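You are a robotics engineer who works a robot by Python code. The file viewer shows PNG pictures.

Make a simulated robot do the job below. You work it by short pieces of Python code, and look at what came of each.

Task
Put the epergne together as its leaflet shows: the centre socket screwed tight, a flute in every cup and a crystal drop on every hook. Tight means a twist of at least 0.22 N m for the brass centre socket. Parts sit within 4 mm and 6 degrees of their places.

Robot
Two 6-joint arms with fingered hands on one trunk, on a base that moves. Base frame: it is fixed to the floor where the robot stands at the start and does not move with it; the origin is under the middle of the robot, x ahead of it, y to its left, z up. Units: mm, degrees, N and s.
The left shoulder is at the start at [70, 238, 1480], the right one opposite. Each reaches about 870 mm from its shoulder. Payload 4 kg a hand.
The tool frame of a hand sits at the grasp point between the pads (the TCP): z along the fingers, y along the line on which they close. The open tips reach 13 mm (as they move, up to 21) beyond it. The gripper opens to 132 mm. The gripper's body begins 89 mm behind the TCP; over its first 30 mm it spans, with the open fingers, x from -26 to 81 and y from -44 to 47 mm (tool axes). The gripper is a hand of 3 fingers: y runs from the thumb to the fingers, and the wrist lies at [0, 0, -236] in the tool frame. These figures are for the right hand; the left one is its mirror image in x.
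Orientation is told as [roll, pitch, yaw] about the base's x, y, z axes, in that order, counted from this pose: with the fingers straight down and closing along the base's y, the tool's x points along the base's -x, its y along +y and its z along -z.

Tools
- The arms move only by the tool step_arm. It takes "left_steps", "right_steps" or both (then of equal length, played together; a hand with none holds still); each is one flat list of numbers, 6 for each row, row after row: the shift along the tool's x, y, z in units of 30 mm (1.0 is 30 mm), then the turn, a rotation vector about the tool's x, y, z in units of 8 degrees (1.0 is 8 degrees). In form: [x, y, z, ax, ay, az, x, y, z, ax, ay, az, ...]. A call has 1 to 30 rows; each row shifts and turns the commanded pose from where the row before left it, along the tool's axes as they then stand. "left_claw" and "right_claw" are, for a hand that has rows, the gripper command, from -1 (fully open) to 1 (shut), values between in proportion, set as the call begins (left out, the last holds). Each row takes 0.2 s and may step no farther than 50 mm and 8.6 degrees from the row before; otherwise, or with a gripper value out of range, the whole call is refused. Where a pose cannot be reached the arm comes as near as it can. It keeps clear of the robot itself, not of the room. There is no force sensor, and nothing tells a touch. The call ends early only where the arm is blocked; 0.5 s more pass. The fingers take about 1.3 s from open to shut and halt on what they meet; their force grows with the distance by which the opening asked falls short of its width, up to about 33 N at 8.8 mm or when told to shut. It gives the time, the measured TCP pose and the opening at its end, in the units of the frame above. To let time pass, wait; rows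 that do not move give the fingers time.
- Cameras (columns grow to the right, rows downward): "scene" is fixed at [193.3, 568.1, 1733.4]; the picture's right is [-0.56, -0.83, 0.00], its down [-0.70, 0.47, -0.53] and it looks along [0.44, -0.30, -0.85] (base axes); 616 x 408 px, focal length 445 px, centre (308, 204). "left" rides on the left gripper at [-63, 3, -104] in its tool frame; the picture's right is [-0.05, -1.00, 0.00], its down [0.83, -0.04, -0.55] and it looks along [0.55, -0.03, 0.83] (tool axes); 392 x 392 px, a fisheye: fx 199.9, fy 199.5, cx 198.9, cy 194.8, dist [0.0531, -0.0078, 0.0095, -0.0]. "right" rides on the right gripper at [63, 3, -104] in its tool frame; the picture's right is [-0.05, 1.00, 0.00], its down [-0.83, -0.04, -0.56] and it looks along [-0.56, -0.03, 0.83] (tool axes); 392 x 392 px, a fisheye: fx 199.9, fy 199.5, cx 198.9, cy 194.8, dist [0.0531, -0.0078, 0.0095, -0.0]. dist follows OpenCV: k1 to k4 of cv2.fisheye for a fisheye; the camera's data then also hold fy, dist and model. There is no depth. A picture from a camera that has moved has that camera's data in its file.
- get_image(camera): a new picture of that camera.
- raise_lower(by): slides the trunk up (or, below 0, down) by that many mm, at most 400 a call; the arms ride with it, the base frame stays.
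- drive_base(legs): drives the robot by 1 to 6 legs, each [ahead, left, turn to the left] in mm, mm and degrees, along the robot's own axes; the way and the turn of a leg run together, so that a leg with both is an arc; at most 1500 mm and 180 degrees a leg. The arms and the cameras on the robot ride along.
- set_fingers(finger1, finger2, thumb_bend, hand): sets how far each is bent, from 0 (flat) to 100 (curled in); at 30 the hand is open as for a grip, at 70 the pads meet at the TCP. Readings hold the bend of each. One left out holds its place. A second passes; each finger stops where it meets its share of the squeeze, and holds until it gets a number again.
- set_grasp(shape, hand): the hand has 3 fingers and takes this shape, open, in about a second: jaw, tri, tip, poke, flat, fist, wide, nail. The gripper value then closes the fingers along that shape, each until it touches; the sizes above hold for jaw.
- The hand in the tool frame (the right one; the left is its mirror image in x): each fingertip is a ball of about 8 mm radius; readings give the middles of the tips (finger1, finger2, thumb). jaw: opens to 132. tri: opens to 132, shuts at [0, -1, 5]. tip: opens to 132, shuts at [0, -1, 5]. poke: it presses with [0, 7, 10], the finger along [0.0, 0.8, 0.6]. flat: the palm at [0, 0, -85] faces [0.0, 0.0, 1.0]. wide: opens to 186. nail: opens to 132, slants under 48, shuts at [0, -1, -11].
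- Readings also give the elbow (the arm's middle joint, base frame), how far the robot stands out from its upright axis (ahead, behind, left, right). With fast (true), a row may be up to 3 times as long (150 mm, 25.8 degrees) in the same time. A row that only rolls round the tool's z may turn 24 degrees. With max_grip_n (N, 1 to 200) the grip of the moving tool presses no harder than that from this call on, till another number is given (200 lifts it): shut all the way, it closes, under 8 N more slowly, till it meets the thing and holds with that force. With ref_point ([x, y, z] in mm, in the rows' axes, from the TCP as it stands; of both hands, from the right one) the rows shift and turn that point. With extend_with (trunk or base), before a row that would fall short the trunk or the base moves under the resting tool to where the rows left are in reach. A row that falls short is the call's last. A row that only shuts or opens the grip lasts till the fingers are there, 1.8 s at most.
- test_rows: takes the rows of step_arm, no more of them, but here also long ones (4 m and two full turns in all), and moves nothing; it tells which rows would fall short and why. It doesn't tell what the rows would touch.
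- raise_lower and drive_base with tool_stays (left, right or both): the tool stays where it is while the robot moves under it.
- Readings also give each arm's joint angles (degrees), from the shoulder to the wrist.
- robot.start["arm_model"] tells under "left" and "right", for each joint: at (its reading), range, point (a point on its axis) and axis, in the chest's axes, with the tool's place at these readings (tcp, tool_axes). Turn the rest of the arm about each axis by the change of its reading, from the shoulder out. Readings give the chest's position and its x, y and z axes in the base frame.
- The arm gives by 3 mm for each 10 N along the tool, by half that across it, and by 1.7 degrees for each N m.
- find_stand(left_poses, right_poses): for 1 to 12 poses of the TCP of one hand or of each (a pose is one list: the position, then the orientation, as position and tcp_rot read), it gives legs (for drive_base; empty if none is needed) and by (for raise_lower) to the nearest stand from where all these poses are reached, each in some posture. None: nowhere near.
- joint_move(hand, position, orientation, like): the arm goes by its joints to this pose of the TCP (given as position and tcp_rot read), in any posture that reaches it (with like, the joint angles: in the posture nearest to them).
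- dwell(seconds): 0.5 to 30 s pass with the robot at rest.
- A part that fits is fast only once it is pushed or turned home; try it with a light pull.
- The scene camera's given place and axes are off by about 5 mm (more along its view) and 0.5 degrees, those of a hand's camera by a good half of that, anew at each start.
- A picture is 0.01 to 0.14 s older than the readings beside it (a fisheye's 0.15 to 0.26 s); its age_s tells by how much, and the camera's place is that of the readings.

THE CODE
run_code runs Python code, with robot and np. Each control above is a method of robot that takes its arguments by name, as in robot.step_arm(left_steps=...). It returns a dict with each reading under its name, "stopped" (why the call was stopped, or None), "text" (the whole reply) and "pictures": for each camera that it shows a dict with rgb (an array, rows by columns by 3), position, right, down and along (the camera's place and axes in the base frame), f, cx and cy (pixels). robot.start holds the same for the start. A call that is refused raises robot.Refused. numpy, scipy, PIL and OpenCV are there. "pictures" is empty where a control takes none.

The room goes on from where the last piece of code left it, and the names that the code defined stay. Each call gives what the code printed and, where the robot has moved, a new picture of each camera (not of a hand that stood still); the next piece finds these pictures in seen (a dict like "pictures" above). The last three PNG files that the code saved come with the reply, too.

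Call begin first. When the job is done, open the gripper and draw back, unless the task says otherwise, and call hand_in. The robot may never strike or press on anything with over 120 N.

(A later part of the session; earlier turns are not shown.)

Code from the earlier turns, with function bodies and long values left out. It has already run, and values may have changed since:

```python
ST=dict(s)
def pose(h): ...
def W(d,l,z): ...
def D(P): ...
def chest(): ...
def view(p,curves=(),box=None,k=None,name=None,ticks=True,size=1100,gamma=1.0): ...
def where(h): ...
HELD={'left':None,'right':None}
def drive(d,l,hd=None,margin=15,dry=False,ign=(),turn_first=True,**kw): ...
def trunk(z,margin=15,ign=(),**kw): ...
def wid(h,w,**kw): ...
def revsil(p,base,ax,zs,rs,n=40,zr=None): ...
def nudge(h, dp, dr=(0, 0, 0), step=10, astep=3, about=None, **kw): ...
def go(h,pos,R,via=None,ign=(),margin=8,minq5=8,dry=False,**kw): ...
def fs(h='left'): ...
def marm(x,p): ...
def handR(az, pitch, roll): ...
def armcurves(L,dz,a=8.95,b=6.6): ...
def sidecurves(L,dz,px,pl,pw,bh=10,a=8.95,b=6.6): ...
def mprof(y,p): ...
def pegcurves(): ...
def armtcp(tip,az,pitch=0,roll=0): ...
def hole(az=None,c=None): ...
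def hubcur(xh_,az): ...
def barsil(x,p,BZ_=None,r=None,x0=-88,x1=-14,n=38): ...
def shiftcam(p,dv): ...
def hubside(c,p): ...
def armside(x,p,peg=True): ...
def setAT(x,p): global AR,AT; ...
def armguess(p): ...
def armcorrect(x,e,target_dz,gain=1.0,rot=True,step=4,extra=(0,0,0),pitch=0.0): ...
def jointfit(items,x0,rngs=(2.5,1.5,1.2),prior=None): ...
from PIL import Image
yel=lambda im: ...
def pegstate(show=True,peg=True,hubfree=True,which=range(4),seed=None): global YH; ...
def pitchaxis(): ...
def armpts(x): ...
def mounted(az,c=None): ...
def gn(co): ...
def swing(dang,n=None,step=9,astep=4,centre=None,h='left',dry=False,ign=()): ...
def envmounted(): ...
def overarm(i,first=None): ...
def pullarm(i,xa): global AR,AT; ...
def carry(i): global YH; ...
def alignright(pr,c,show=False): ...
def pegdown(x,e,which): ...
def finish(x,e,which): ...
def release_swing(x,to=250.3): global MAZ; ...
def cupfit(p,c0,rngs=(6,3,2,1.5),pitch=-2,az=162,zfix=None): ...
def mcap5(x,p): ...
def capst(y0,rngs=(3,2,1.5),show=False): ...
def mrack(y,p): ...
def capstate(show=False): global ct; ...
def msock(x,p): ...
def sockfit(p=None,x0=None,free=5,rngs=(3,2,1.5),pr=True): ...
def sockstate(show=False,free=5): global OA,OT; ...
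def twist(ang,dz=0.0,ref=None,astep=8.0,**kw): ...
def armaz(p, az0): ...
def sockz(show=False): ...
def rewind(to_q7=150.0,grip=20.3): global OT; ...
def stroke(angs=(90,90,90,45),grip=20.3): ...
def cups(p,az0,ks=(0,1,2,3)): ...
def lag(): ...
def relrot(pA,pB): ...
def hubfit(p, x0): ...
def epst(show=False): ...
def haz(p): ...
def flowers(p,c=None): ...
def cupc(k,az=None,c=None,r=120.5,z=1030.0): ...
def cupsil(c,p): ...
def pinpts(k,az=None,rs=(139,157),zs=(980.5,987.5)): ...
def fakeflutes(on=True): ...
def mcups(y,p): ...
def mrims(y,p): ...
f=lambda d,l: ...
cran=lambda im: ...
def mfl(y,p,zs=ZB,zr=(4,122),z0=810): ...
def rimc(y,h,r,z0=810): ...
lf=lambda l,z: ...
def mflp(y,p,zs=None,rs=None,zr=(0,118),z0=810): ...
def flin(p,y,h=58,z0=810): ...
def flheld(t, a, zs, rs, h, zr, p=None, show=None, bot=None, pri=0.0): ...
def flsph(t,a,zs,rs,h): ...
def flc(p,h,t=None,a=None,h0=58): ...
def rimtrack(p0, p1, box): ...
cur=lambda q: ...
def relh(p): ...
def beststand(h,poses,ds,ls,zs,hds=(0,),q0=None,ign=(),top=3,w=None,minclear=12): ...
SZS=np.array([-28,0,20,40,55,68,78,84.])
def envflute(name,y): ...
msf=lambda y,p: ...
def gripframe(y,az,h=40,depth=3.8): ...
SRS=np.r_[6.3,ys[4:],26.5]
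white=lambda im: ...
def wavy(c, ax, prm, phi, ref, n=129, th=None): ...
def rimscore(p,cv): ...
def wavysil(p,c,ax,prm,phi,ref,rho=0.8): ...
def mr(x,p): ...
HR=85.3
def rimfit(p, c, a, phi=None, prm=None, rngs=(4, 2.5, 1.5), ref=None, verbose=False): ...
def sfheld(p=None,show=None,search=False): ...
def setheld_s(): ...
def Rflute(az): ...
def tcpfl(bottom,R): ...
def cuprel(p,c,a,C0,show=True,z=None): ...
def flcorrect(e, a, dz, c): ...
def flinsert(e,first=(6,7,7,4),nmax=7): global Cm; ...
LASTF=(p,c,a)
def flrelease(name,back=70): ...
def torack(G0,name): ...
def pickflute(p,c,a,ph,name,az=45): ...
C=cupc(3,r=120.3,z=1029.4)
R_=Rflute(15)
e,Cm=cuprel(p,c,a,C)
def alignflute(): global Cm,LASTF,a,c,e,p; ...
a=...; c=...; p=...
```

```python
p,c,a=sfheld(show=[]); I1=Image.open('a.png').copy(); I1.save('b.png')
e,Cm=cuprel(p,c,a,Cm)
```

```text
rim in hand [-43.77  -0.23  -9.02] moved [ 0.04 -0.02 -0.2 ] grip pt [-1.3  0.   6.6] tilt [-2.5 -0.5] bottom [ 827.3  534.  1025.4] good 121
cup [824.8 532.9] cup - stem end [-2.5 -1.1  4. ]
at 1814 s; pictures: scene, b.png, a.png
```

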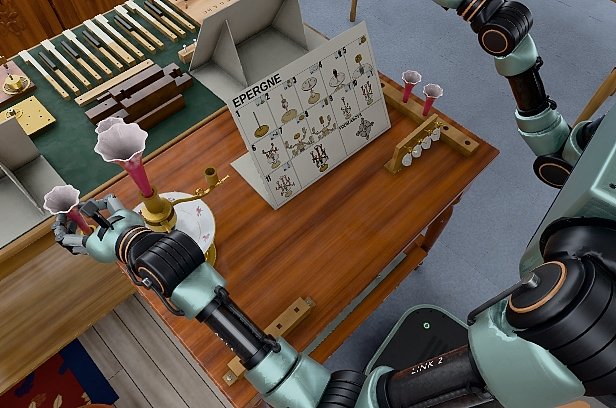

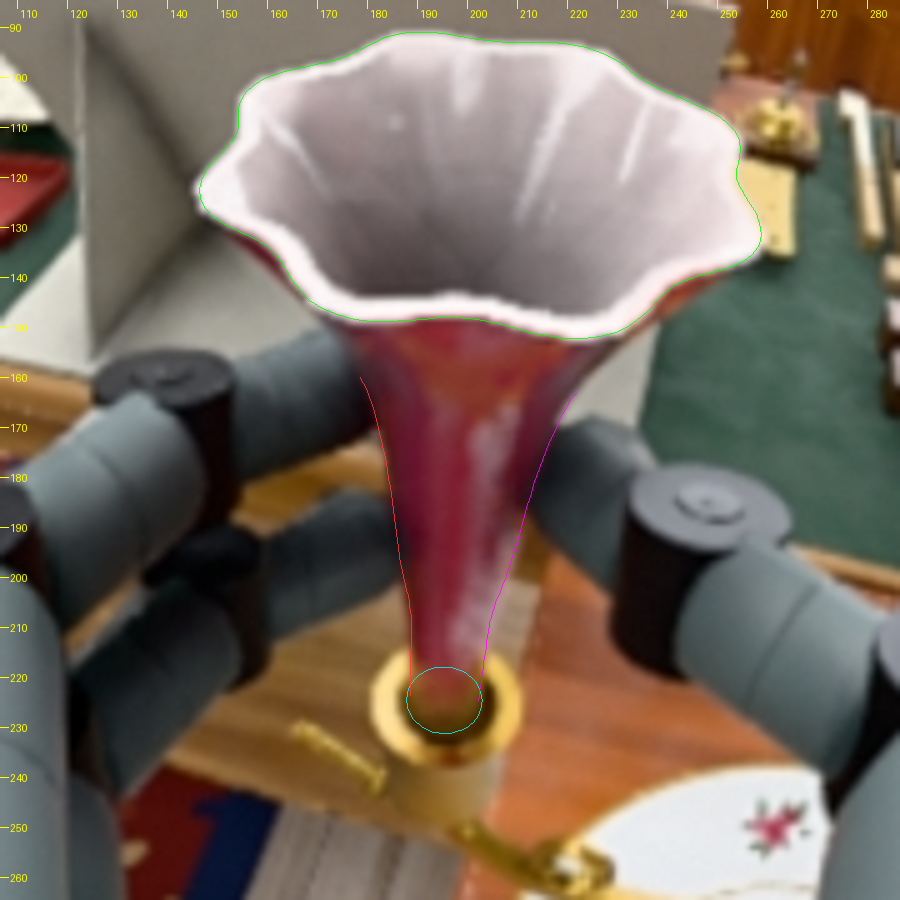

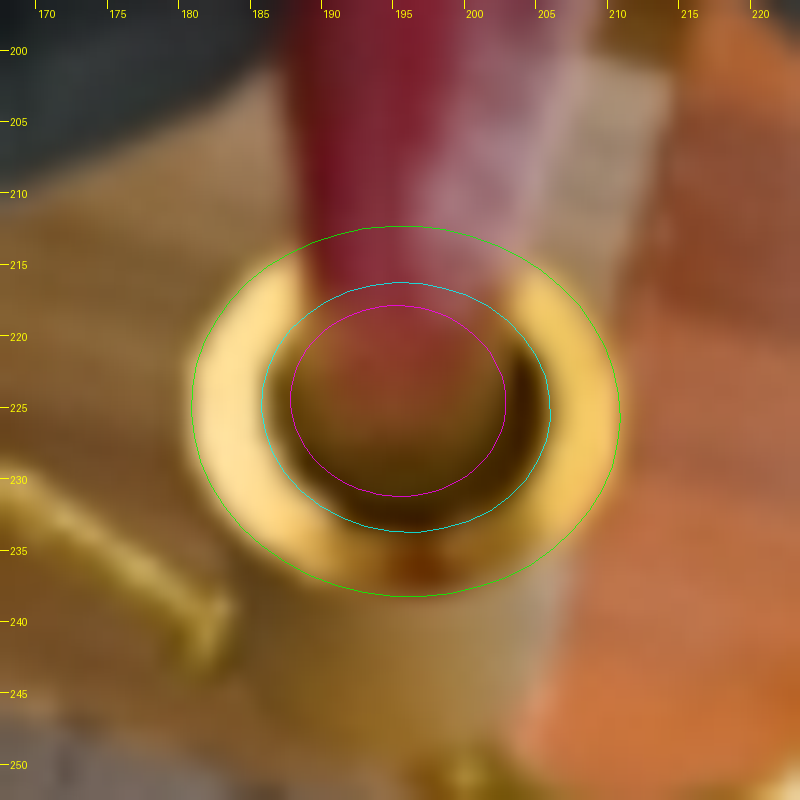

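```python
flcorrect(e*0.7,a,0,c)
p,c,a=sfheld(); e,Cm=cuprel(p,c,a,Cm,show=False)
LASTF=(p,c,a); p,c,a=flinsert(e,first=(5,7,7,2)); view(p,name='b.png',size=800)
```

```text
rim in hand [-43.67  -0.94  -9.14] moved [ 0.09 -0.72 -0.12] grip pt [-1.4 -0.4  7. ] tilt [-0.4 -0.7] bottom [ 826.4  533.9 1025. ] good 120
cup [824.1 532.8] cup - stem end [-2.3 -1.1  4.4]
rim in hand [-43.77  -0.84  -8.82] moved [-0.1   0.11  0.32] grip pt [-1.4 -0.4  7.1] tilt [-0.1 -0.3] bottom [ 825.7  533.8 1021.1] good 115
cup [825.3 533.7] cup - stem end [-0.4 -0.1  8.3]
   pushed up -0.02 turned 0.4
rim in hand [-43.83  -0.91  -8.63] moved [-0.06 -0.08  0.19] grip pt [-1.3 -0.3  7. ] tilt [ 0.4 -0.6] bottom [ 824.4  534.2 1013.2] good 121
cup [823.8 533.7] cup - stem end [-0.6 -0.5 16.2]
   pushed up -0.03 turned 0.7
rim in hand [-43.84  -0.69  -8.78] moved [-0.01  0.23 -0.15] grip pt [-1.4 -0.3  7.1] tilt [-0.1 -0.4] bottom [ 826.2  533.  1007.1] good 123
cup [826.  532.8] cup - stem end [-0.2 -0.1 22.3]
   pushed up 0.03 turned 0.4
rim in hand [-43.93  -1.06  -8.14] moved [-0.09 -0.37  0.65] grip pt [-1.4 -0.6  7.6] tilt [ 0.2 -0.5] bottom [ 825.6  533.6 1003.9] good 119
cup [824.5 533.4] cup - stem end [-1.1 -0.2 25.5]
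   pushed up -0.11 turned 0.6
rim in hand [-44.06  -0.99  -8.03] moved [-0.13  0.07  0.11] grip pt [-1.5 -0.4  7.4] tilt [ 0.5 -0.4] bottom [ 825.8  533.6 1003.2] good 125
cup [825.2 533.5] cup - stem end [-0.6 -0.1 26.2]
   pushed up -0.02 turned 0.9
rim in hand [-44.61  -1.17  -7.83] moved [-0.55 -0.18  0.2 ] grip pt [-1.9 -0.4  7.4] tilt [ 0.9 -0.6] bottom [ 825.1  533.2 1002.2] good 123
cup [824.2 533.2] cup - stem end [-0.9 -0.  27.2]
   pushed up 0.45 turned 1.3
rim in hand [-46.42  -1.02  -8.45] moved [-1.81  0.15 -0.62] grip pt [-3.9 -0.4  7.1] tilt [ 0.5 -0.6] bottom [ 825.3  533.5 1001.8] good 119
cup [824.3 533.2] cup - stem end [-1.1 -0.4 27.6]
   pushed up 2.34 turned 0.9
at 1826 s; pictures: scene, left, b.png
```

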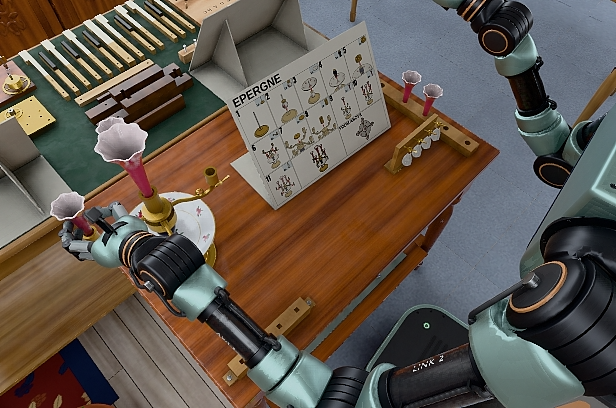

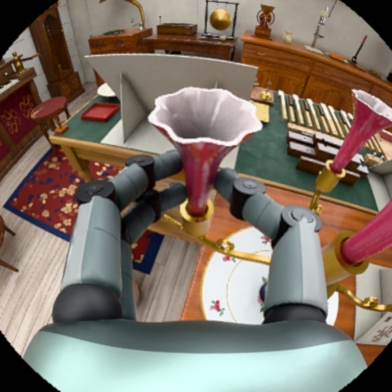

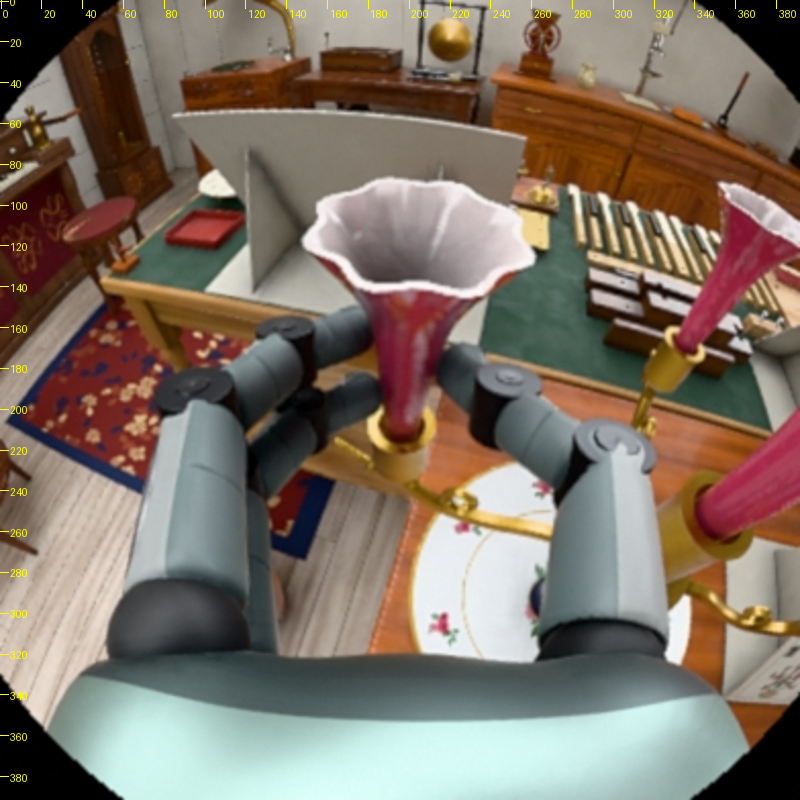

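```python
flrelease('f3',back=80)
```

```text
rim in hand [-46.01  -1.34  -8.14] moved [ 0.41 -0.32  0.31] grip pt [-3.3 -0.5  7. ] tilt [ 1.1 -0.8] bottom [ 825.1  533.3 1002.6] good 127
rim in hand [-45.97   0.9   -8.7 ] moved [ 0.04  2.24 -0.56] grip pt [-3.3  0.7  6.6] tilt [0.5 0.5] bottom [ 825.3  532.9 1002.7] good 123
standing: rim [ 826.8  533.9 1115.8] tilt [0.4 0.4] good 129
at 1833 s; pictures: scene, left, a.png
```

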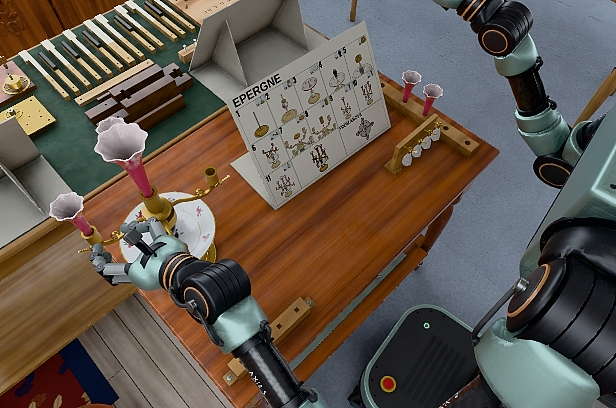

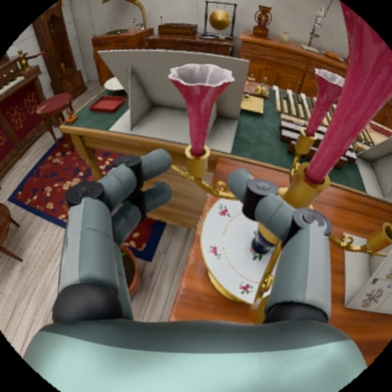

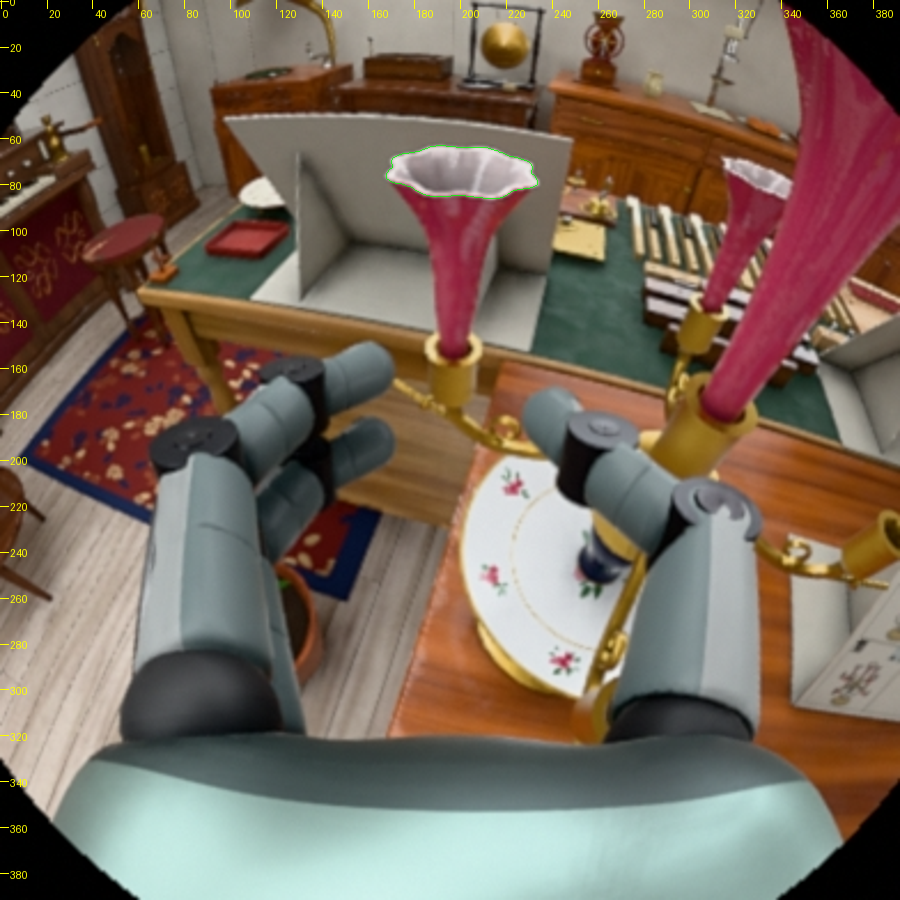

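```python
nudge('left',(0,0,55),step=15)
drive(75,-30,8); drive(75,-90,0)
go('left',D(pose('left')[0])+[-30,-10,0],handR(35,15,180),step=20)
drive(75,-450,0)
def torack(G0,name):
    drive(G0[0]-622,-820,0)
    R_=handR(45,15,180); P_=np.array([*G0,850.])-95*D(R_[:,2])
    dz=chest()[0][2]-1170
    go('left',P_+[0,0,dz],R_,step=25,astep=6)
    trunk(1170); wid('left',38)
    go('left',np.array([*G0,850.])-60*D(R_[:,2]),R_,step=15)
    p=fs(); c,a,ph,good,cv=rimfit(p,W(*G0,895.3),np.array([0,0,1.]),None)
    print('rim',D(c).round(1),'tilt',np.degrees(D(a)[:2]).round(1),'good',good,'base',D(c-HR*a).round(1))
    view(p,[cv]+revsil(p,c-HR*a,a,SZS,SRS,n=50,zr=(-4,60)),(197,150,90),name='a.png',size=900)
    return p,c,a,ph
p,c,a,ph=torack((692,-339),'flute2')
```

```text
base d 78 l -28 heading 8.0 chest z 1322
base d 74 l -89 heading 0.0 chest z 1319
base d 76 l -453 heading -0.2 chest z 1321
base d 71 l -812 heading 0.0 chest z 1321
base d 71 l -812 heading 0.0 chest z 1171
rim [ 693.6 -339.5  894.2] tilt [0.3 0.5] good 128 base [ 693.1 -340.3  809. ]
at 1853 s; pictures: scene, right, left, a.png
```

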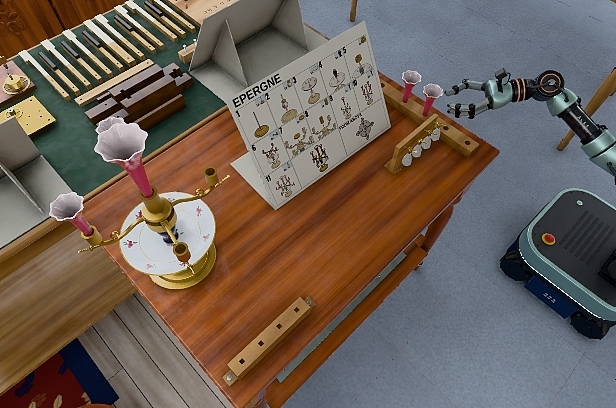

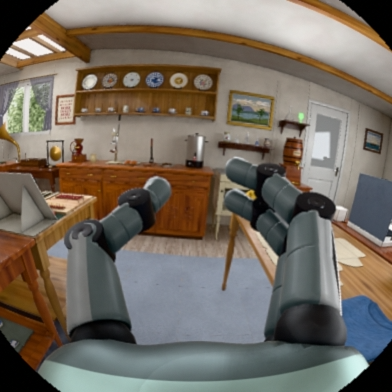

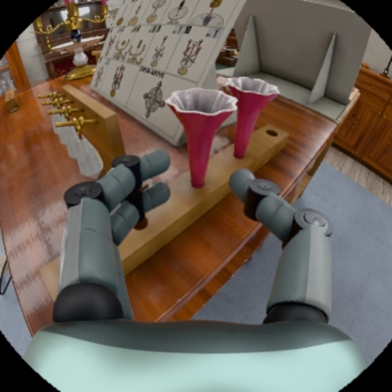

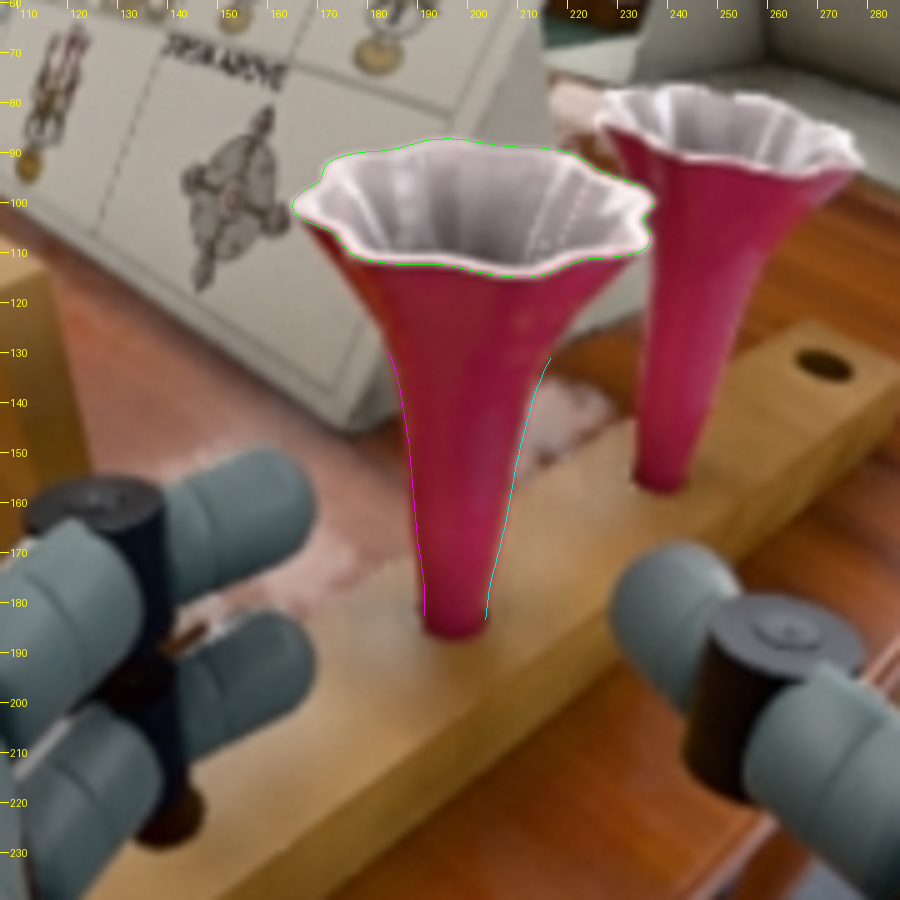

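```python
pickflute(p,c,a,ph,'flute2',az=48)
nudge('left',(-10,-14,25),step=6)
R_=Rflute(45); go('left',D(pose('left')[0])+[-10,0,85],R_,step=10,astep=3)
_=sfheld(); setheld_s()
C=cupc(1,r=120.3,z=1029.4); print(C)
for az in (35,45):
    R_=Rflute(az); ps=[(tcpfl(C+[0,0,u],R_)-t*D(R_[:,2])*[1,1,0],R_) for t,u in ((60,50),(0,25),(0,-27),(80,-20))]
    h_=HELD['left']; HELD['left']=None
    print(az); beststand('left',ps,(100,150,200),(-260,-210,-160),(1260,1320),w=38,top=2); HELD['left']=h_
```

```text
err 0.0 minq5 54 dq 3 qend [ 10.  11.   0.  92. -53. -54. 154.] clear {'fluterack': (19.3, 'fing', 4), 'droprack': (27.9, 'fing', 4), 'flute3': (30.3, 'fing', 4)}
rim in hand [-44.57  -0.85  -4.65] moved [-0.6  -0.71  0.5 ] grip pt [-0.3 -0.7  4.9] tilt [0.5 0.5] bottom [ 693.5 -340.5  781.7] good 127
width 17.7
rim in hand [-44.78  -0.44  -5.67] moved [-0.21  0.4  -1.02] grip pt [-0.7 -0.2  4.6] tilt [-0.1 -0.3] bottom [ 693.7 -339.5  782. ] good 127
rim in hand [-44.84  -0.74  -6.34] moved [-0.06 -0.3  -0.67] grip pt [-0.8 -0.5  4.1] tilt [-0.1 -0.4] bottom [ 693.1 -338.9  791.8] good 113
rim in hand [-44.51  -0.87  -6.94] moved [ 0.33 -0.13 -0.6 ] grip pt [-0.7 -0.3  4.5] tilt [-0.8 -1.7] bottom [ 694.6 -337.1  825.6] good 126
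rim in hand [-44.6   -0.63  -6.26] moved [-0.1   0.23  0.68] grip pt [-0.7 -0.3  5. ] tilt [-0.   0.5] bottom [ 674.5 -353.4  933.2] good 123
[ 786.7   296.29 1029.4 ]
35
(28.0, (100, -260, 0, 1320), array([ 13.,  37.,   0., 108., -12., -62., 138.]), array([  5.,  33.,   0., 106., -21., -55., 144.])) {'m1': (26.0, 'fing')}
(26.4, (100, -260, 0, 1260), array([ 20.,  40.,   0., 111.,  -6., -69., 133.]), array([ 10.,  38.,   0., 112., -13., -63., 140.])) {'m1': (26.0, 'fing')}
45
(31.0, (100, -260, 0, 1260), array([ 27.,  26.,   0., 107., -23., -75., 130.]), array([ 17.,  23.,   0., 107., -29., -69., 136.])) {'m1': (26.0, 'fing')}
(28.8, (100, -210, 0, 1260), array([ 27.,  15.,   0., 109., -32., -76., 125.]), array([ 18.,  12.,   0., 109., -38., -69., 131.])) {'m1': (26.0, 'fing')}
at 1865 s; pictures: scene, left, a.png
```

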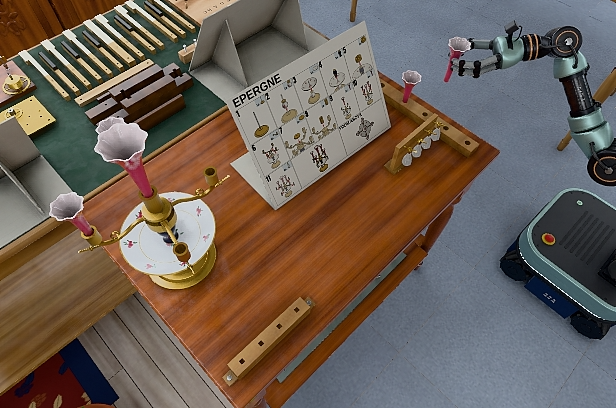

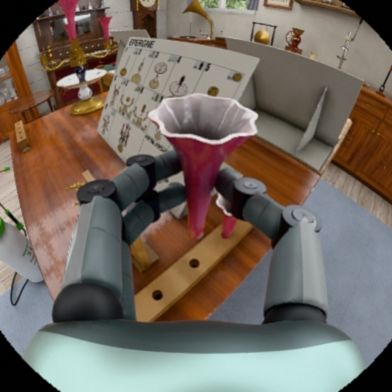

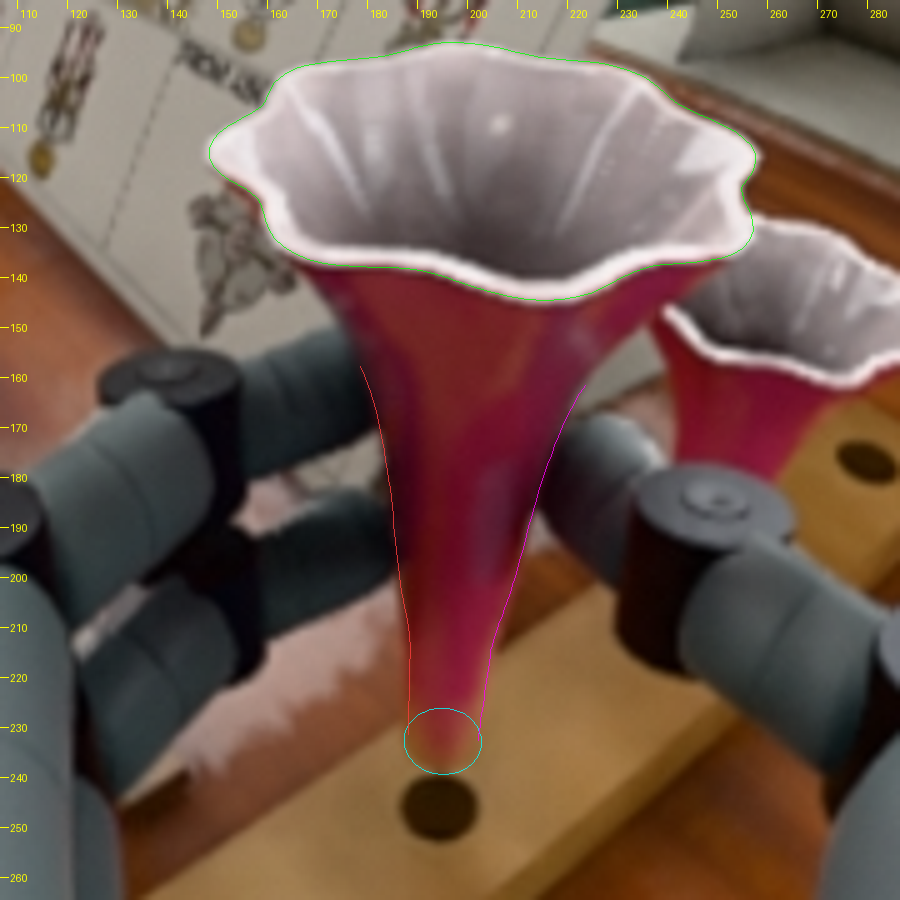

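```python
trunk(1310)
drive(100,-520,0); drive(125,-230,0); where('left')
_=sfheld(); setheld_s(); R_=Rflute(45)
go('left',tcpfl(C+[0,0,22],R_),R_,via=[(tcpfl(C+[0,0,40],R_)-20*D(R_[:,2])*[1,1,0],R_)],step=8,astep=3)
p,c,a=sfheld(); e,Cm=cuprel(p,c,a,C)
if alignflute():
    p,c,a=flinsert(e,first=(6,8,8,4)); view(p,name='b.png',size=800)
```

```text
base d 71 l -812 heading 0.0 chest z 1309
base d 98 l -522 heading -0.1 chest z 1308
base d 125 l -225 heading -0.2 chest z 1310
left dlz [ 726.8  232.5 1142.3] rpy [ -3.2 -75.4  48. ] w 16.7 q [15.1, 16.7, 0.0, 116.4, -33.4, -74.4, 131.1]
rim in hand [-44.59  -0.54  -6.56] moved [ 0.02  0.1  -0.3 ] grip pt [-0.7 -0.2  4.6] tilt [0.  0.6] bottom [ 730.   234.7 1074.2] good 125
rim in hand [-44.58  -0.6   -6.5 ] moved [ 0.   -0.06  0.06] grip pt [-0.7 -0.2  4.8] tilt [-0.  -0.3] bottom [ 786.2  297.2 1051. ] good 120
cup [784.8 296.6] cup - stem end [ -1.3  -0.5 -21.6]
rim in hand [-44.59  -1.53  -7.  ] moved [-0.   -0.93 -0.5 ] grip pt [-0.7 -0.9  4.4] tilt [ 0.1 -0.5] bottom [ 785.4  295.6 1037.8] good 125
cup [785.6 296.4] cup - stem end [ 0.2  0.8 -8.4]
rim in hand [-44.54  -1.23  -7.38] moved [ 0.05  0.3  -0.38] grip pt [-0.8 -0.7  4.2] tilt [-0.5 -0.3] bottom [ 785.1  296.2 1031.9] good 122
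cup [785.2 295.9] cup - stem end [ 0.  -0.3 -2.5]
rim in hand [-44.54  -1.23  -7.38] moved [-0.    0.01  0.01] grip pt [-0.8 -0.7  4.3] tilt [-0.5 -0.2] bottom [ 785.3  296.9 1026.9] good 121
cup [785.2 296.8] cup - stem end [-0.1 -0.1  2.5]
   pushed up 0.00 turned 0.0
rim in hand [-44.52  -1.16  -7.42] moved [ 0.01  0.07 -0.04] grip pt [-0.8 -0.8  4.3] tilt [-0.7 -0.3] bottom [ 785.7  296.1 1017.8] good 121
cup [785.1 295.4] cup - stem end [-0.6 -0.6 11.6]
   pushed up -0.00 turned 0.2
rim in hand [-44.48  -1.18  -7.35] moved [ 0.05 -0.02  0.07] grip pt [-0.7 -0.7  4.4] tilt [-0.7 -0.4] bottom [ 785.6  296.7 1009.8] good 118
cup [785.1 296.1] cup - stem end [-0.5 -0.7 19.6]
   pushed up -0.07 turned 0.2
rim in hand [-44.47  -1.16  -7.48] moved [ 0.    0.02 -0.13] grip pt [-0.8 -0.7  4.4] tilt [-0.8 -0.5] bottom [ 785.4  296.5 1006.3] good 120
cup [784.7 296.2] cup - stem end [-0.7 -0.3 23.1]
   pushed up -0.04 turned 0.3
rim in hand [-44.48  -1.16  -7.52] moved [-0.    0.01 -0.04] grip pt [-0.8 -0.7  4.3] tilt [-0.8 -0.4] bottom [ 785.8  297.4 1003.9] good 121
cup [784.7 296.2] cup - stem end [-1.1 -1.2 25.5]
   pushed up -0.02 turned 0.3
rim in hand [-44.5   -1.12  -7.51] moved [-0.03  0.03  0.  ] grip pt [-0.8 -0.7  4.3] tilt [-0.8 -0.3] bottom [ 786.1  296.8 1002.7] good 119
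cup [785.5 296. ] cup - stem end [-0.7 -0.8 26.7]
   pushed up 0.00 turned 0.2
rim in hand [-44.78  -0.35  -6.79] moved [-0.27  0.77  0.73] grip pt [-1.  -0.1  4.8] tilt [-0.7 -0.1] bottom [ 786.2  296.4 1002. ] good 123
cup [785.  295.2] cup - stem end [-1.1 -1.2 27.4]
   pushed up 0.08 turned 0.3
rim in hand [-45.2   -0.53  -7.84] moved [-0.42 -0.18 -1.05] grip pt [-1.6 -0.1  4.3] tilt [-0.9 -0.5] bottom [ 785.8  296.7 1001.3] good 123
cup [784.5 295.2] cup - stem end [-1.2 -1.5 28.1]
   pushed up 0.76 turned 0.7
at 1891 s; pictures: scene, right, left, a.png, b.png
```

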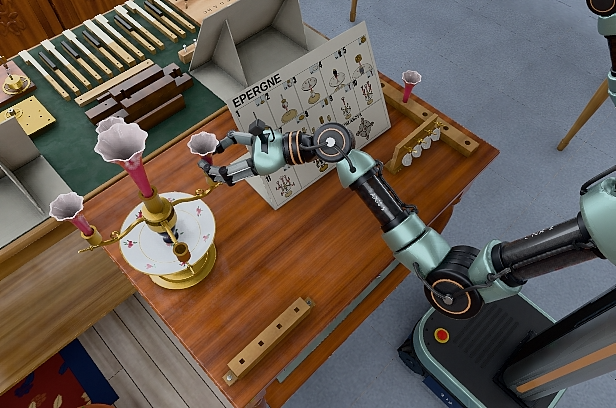

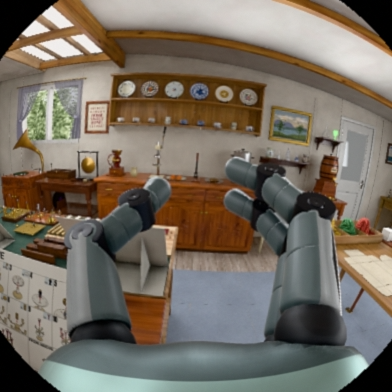

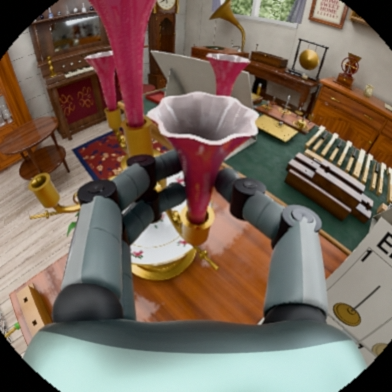

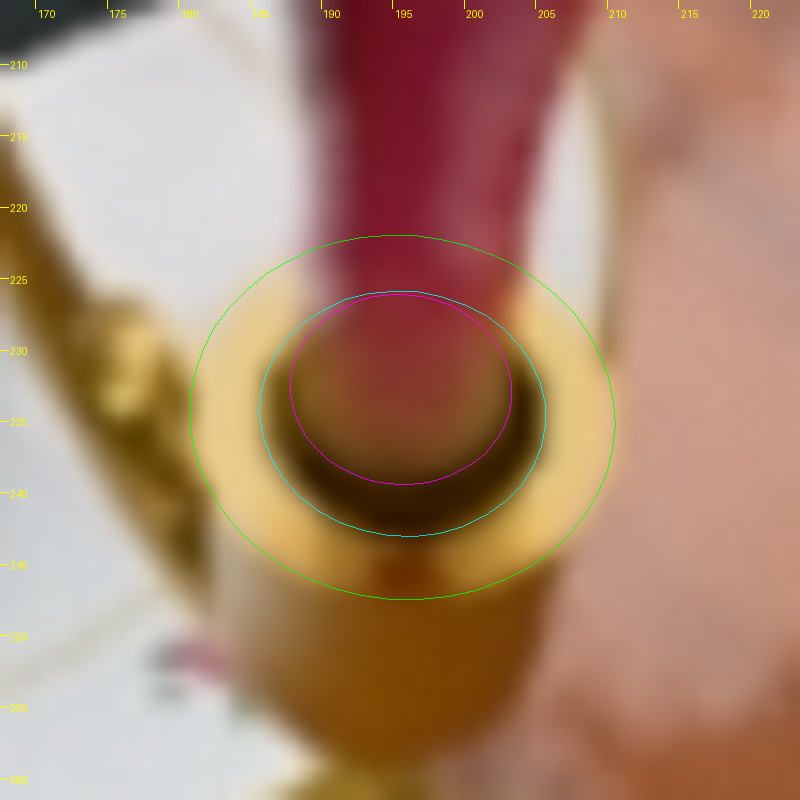

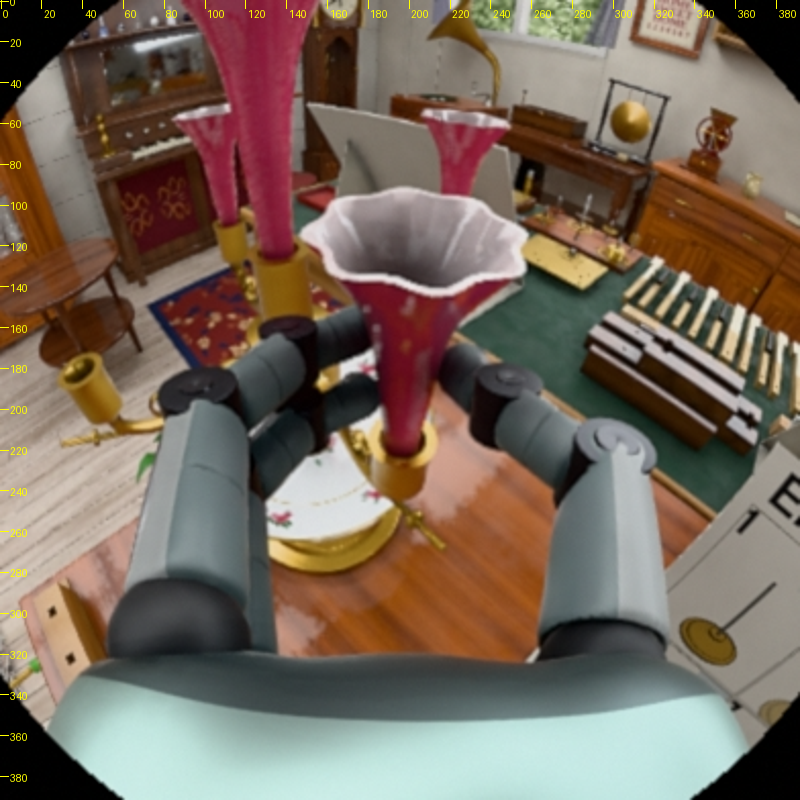

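```python
flrelease('f1',back=70); Image.open('a.png').save('b.png')
nudge('left',(0,0,55),step=15)
drive(110,-500,0)
p,c,a,ph=torack((765,-338),'flute3')
```

```text
rim in hand [-46.49  -0.66  -6.59] moved [-1.29 -0.13  1.25] grip pt [-2.7 -0.3  5.1] tilt [-0.4  0.1] bottom [ 786.1  297.2 1002.1] good 120
rim in hand [-46.67  -2.14  -6.32] moved [-0.18 -1.48  0.27] grip pt [-2.8 -1.2  5.1] tilt [ 0.3 -0.2] bottom [ 786.   297.1 1002.2] good 122
standing: rim [ 787.   297.7 1115.1] tilt [ 0.2 -0.3] good 122
base d 109 l -503 heading 0.2 chest z 1309
base d 143 l -820 heading 0.1 chest z 1311
base d 143 l -820 heading 0.1 chest z 1173
rim [ 766.3 -336.9  894.2] tilt [0.2 0.3] good 129 base [ 765.9 -337.3  808.9]
at 1912 s; pictures: scene, right, left, b.png, a.png
```

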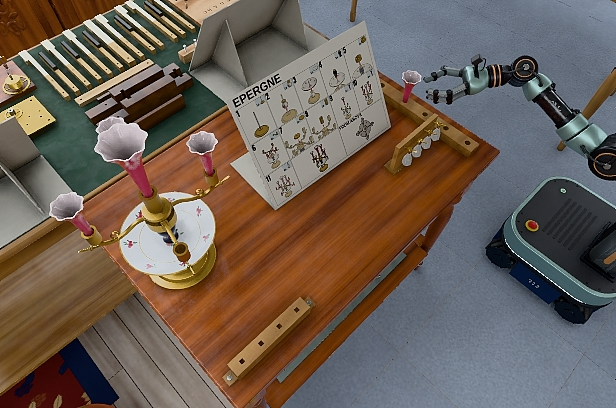

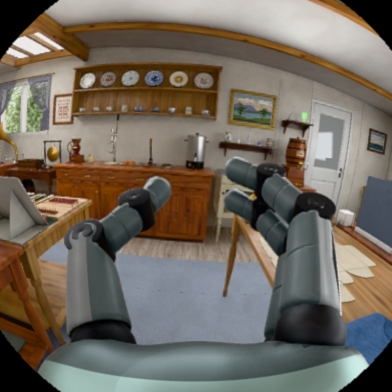

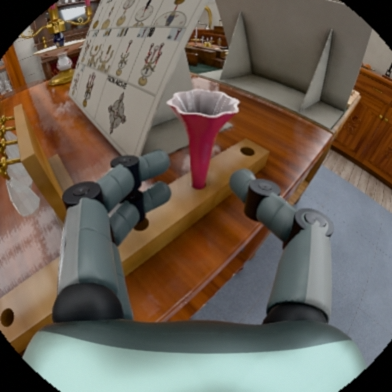

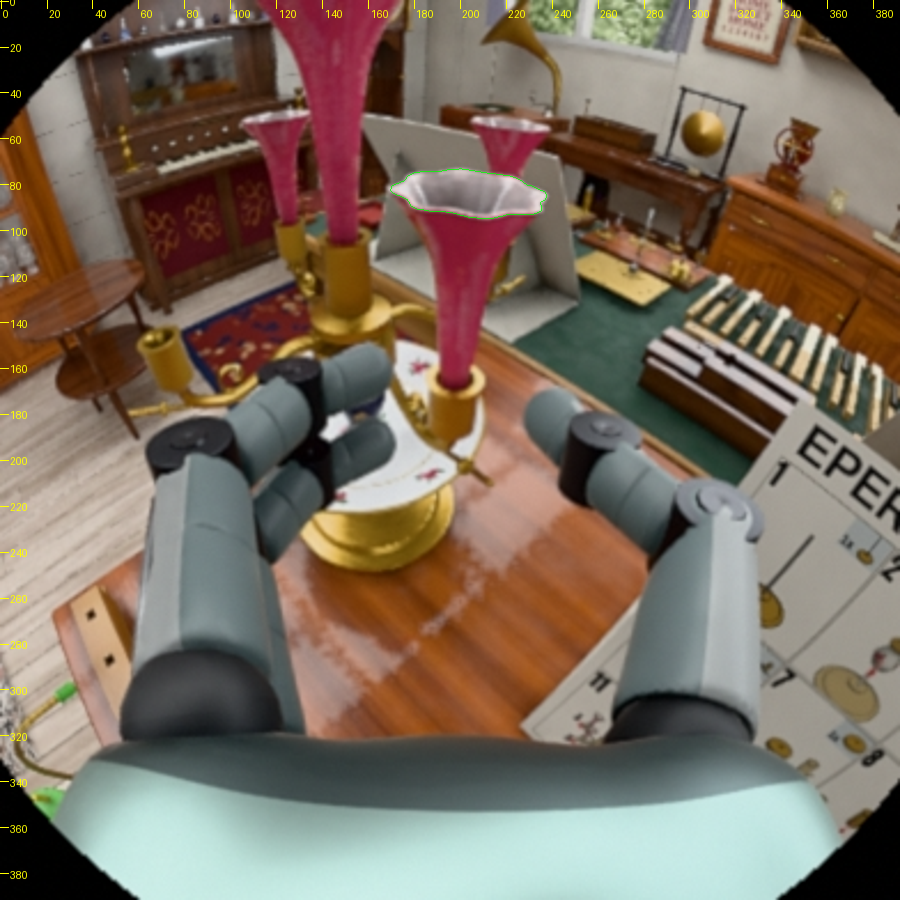

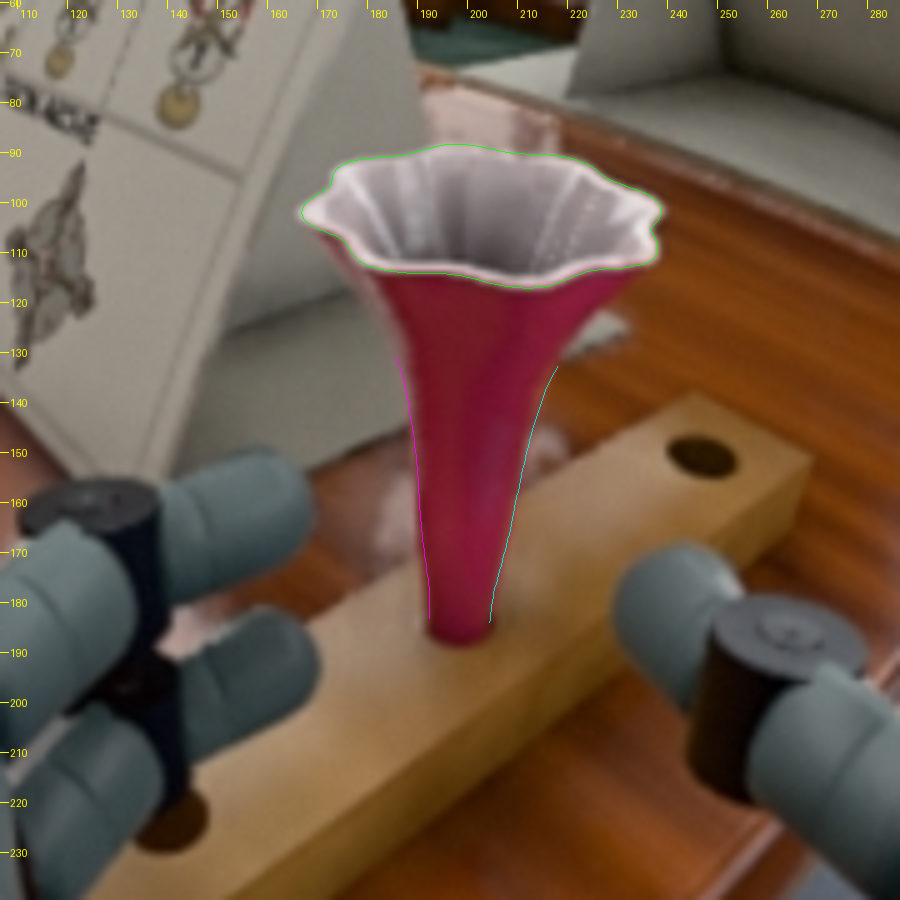

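```python
pickflute(p,c,a,ph,'flute3',az=48)
nudge('left',(-10,-14,25),step=6)
R_=Rflute(40); go('left',D(pose('left')[0])+[-25,0,85],R_,step=10,astep=3)
_=sfheld(); setheld_s()
C=cupc(0,r=120.3,z=1029.4); print(C)
for az in (25,35):
    R_=Rflute(az); ps=[(tcpfl(C+[0,0,u],R_)-t*D(R_[:,2])*[1,1,0],R_) for t,u in ((60,50),(0,25),(0,-27),(80,-20))]
    h_=HELD['left']; HELD['left']=None
    print(az); beststand('left',ps,(-20,20,70),(-140,-90,-40),(1260,1320),w=38,top=2); HELD['left']=h_
```

```text
err 0.0 minq5 54 dq 3 qend [  9.  12.   0.  92. -52. -54. 155.] clear {'fluterack': (19.2, 'fing', 4)}
rim in hand [-42.84  -1.33  -4.45] moved [-0.57 -0.03 -1.95] grip pt [ 1.4 -1.3  5.5] tilt [0.3 0.4] bottom [ 764.5 -339.   782.2] good 126
rim in hand [-42.85  -0.17  -5.27] moved [-0.01  1.16 -0.81] grip pt [ 1.4 -0.2  4.6] tilt [0.3 0.5] bottom [ 764.7 -339.   781.3] good 123
width 20.4
rim in hand [-42.71   0.77  -6.49] moved [ 0.14  0.94 -1.22] grip pt [1.3 0.6 4.2] tilt [-0.5 -0.2] bottom [ 764.8 -337.9  781.4] good 125
rim in hand [-42.77  -0.18  -6.19] moved [-0.06 -0.95  0.3 ] grip pt [ 1.3 -0.1  4.3] tilt [-0. -0.] bottom [ 765.4 -338.7  790.9] good 126
rim in hand [-41.77  -0.47  -9.26] moved [ 1.   -0.29 -3.08] grip pt [1.4 0.3 4.5] tilt [-2.3 -4. ] bottom [ 768.1 -332.9  823. ] good 125
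rim in hand [-41.12  -1.21 -10.88] moved [ 0.65 -0.75 -1.62] grip pt [1.5 0.2 4.4] tilt [-0.8 -2.2] bottom [ 732.1 -350.5  932.8] good 124
[ 687.49  434.5  1029.4 ]
25
(28.3, (-20, -90, 0, 1320), array([ 16.,  42.,   0., 107.,   5., -60., 130.]), array([  7.,  39.,   0., 106.,  -2., -52., 136.])) {'m0': (27.3, 'fing')}
(26.8, (-20, -40, 0, 1320), array([ 17.,  31.,   0., 111.,  -2., -65., 125.]), array([  8.,  28.,   0., 110.,  -9., -57., 130.])) {'m0': (27.3, 'fing')}
35
(32.7, (-20, -90, 0, 1320), array([ 21.,  29.,   0., 105., -11., -68., 129.]), array([ 13.,  26.,   0., 105., -18., -61., 135.])) {'m0': (27.3, 'fing')}
(32.2, (-20, -140, 0, 1320), array([ 21.,  38.,   0., 101.,  -4., -64., 133.]), array([ 12.,  35.,   0., 101., -11., -57., 139.])) {'m0': (27.3, 'fing')}
at 1926 s; pictures: scene, left, a.png
```

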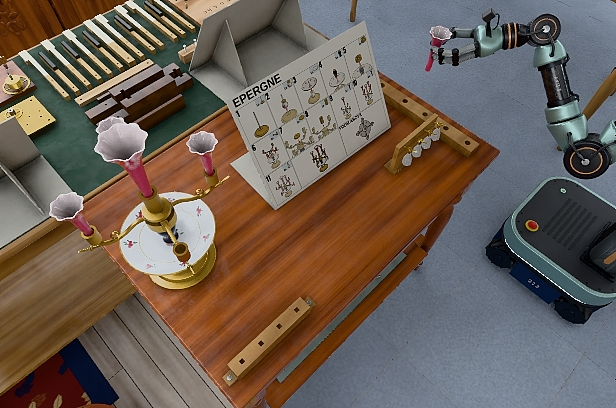

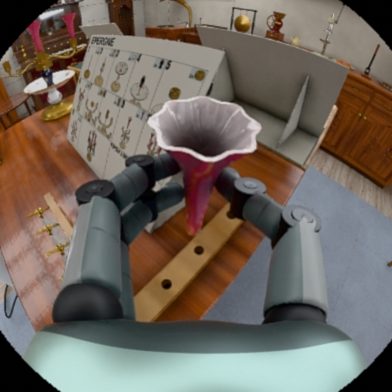

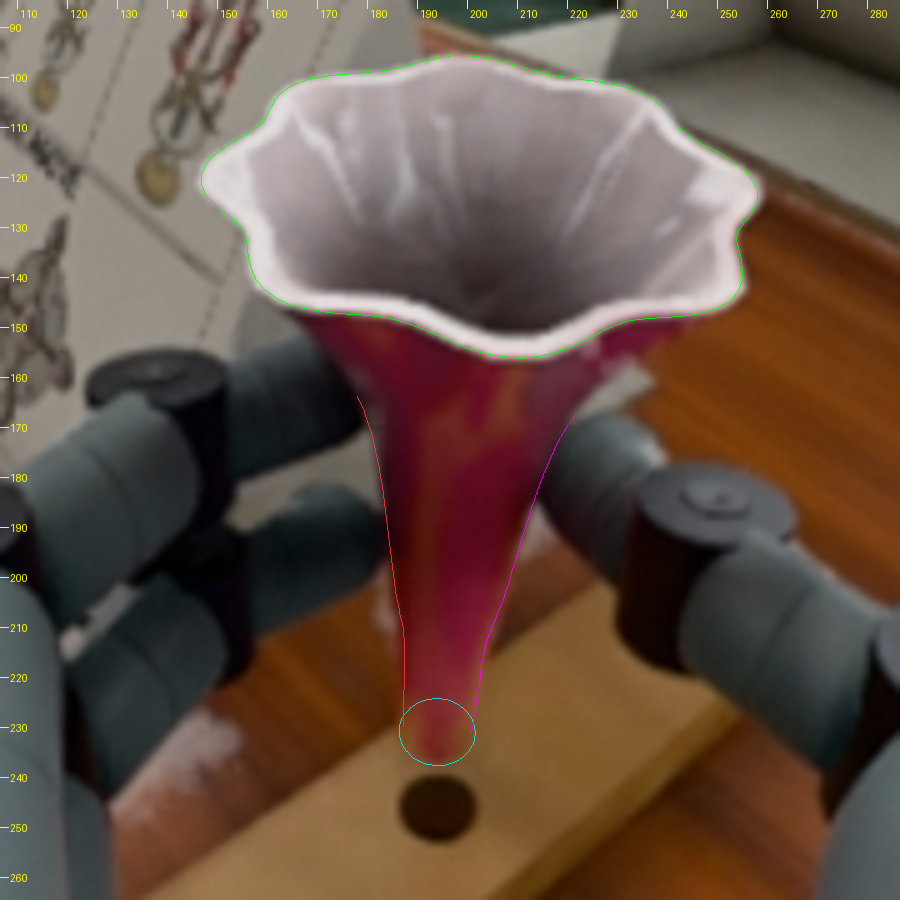

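```python
print(ST['left_width'],ST['left_fingertips'])
wid('left',13.4,max_grip_n=19); print(ST['left_width'],ST['left_fingertips'])
_=sfheld(); setheld_s()
R_=Rflute(35); go('left',D(pose('left')[0])+[-10,0,10],R_,step=8,astep=2)
_=sfheld()
trunk(1310); _=sfheld(show=[])
```

```text
17.1 [[-12.3, 18.3, 5.4], [12.6, 17.8, 5.3], [0.0, -17.4, 4.1]]
17.1 [[-11.6, 16.6, 4.8], [11.8, 15.7, 5.4], [-0.4, -16.0, 4.4]]
rim in hand [-40.48  -0.27 -14.  ] moved [ 0.64  0.95 -3.11] grip pt [1.6 0.7 2.9] tilt [-2.8 -3.1] bottom [ 733.2 -350.1  933.2] good 122
rim in hand [-40.28  -1.25 -14.51] moved [ 0.2  -0.99 -0.52] grip pt [1.6 0.  2.7] tilt [-0.1 -0.7] bottom [ 720.  -354.6  942.1] good 124
base d 143 l -820 heading 0.1 chest z 1310
rim in hand [-40.24  -1.27 -14.39] moved [ 0.03 -0.02  0.13] grip pt [1.6 0.1 2.9] tilt [-0.2 -0.8] bottom [ 720.3 -354.  1080.3] good 123
at 1932 s; pictures: scene, right, left, a.png
```

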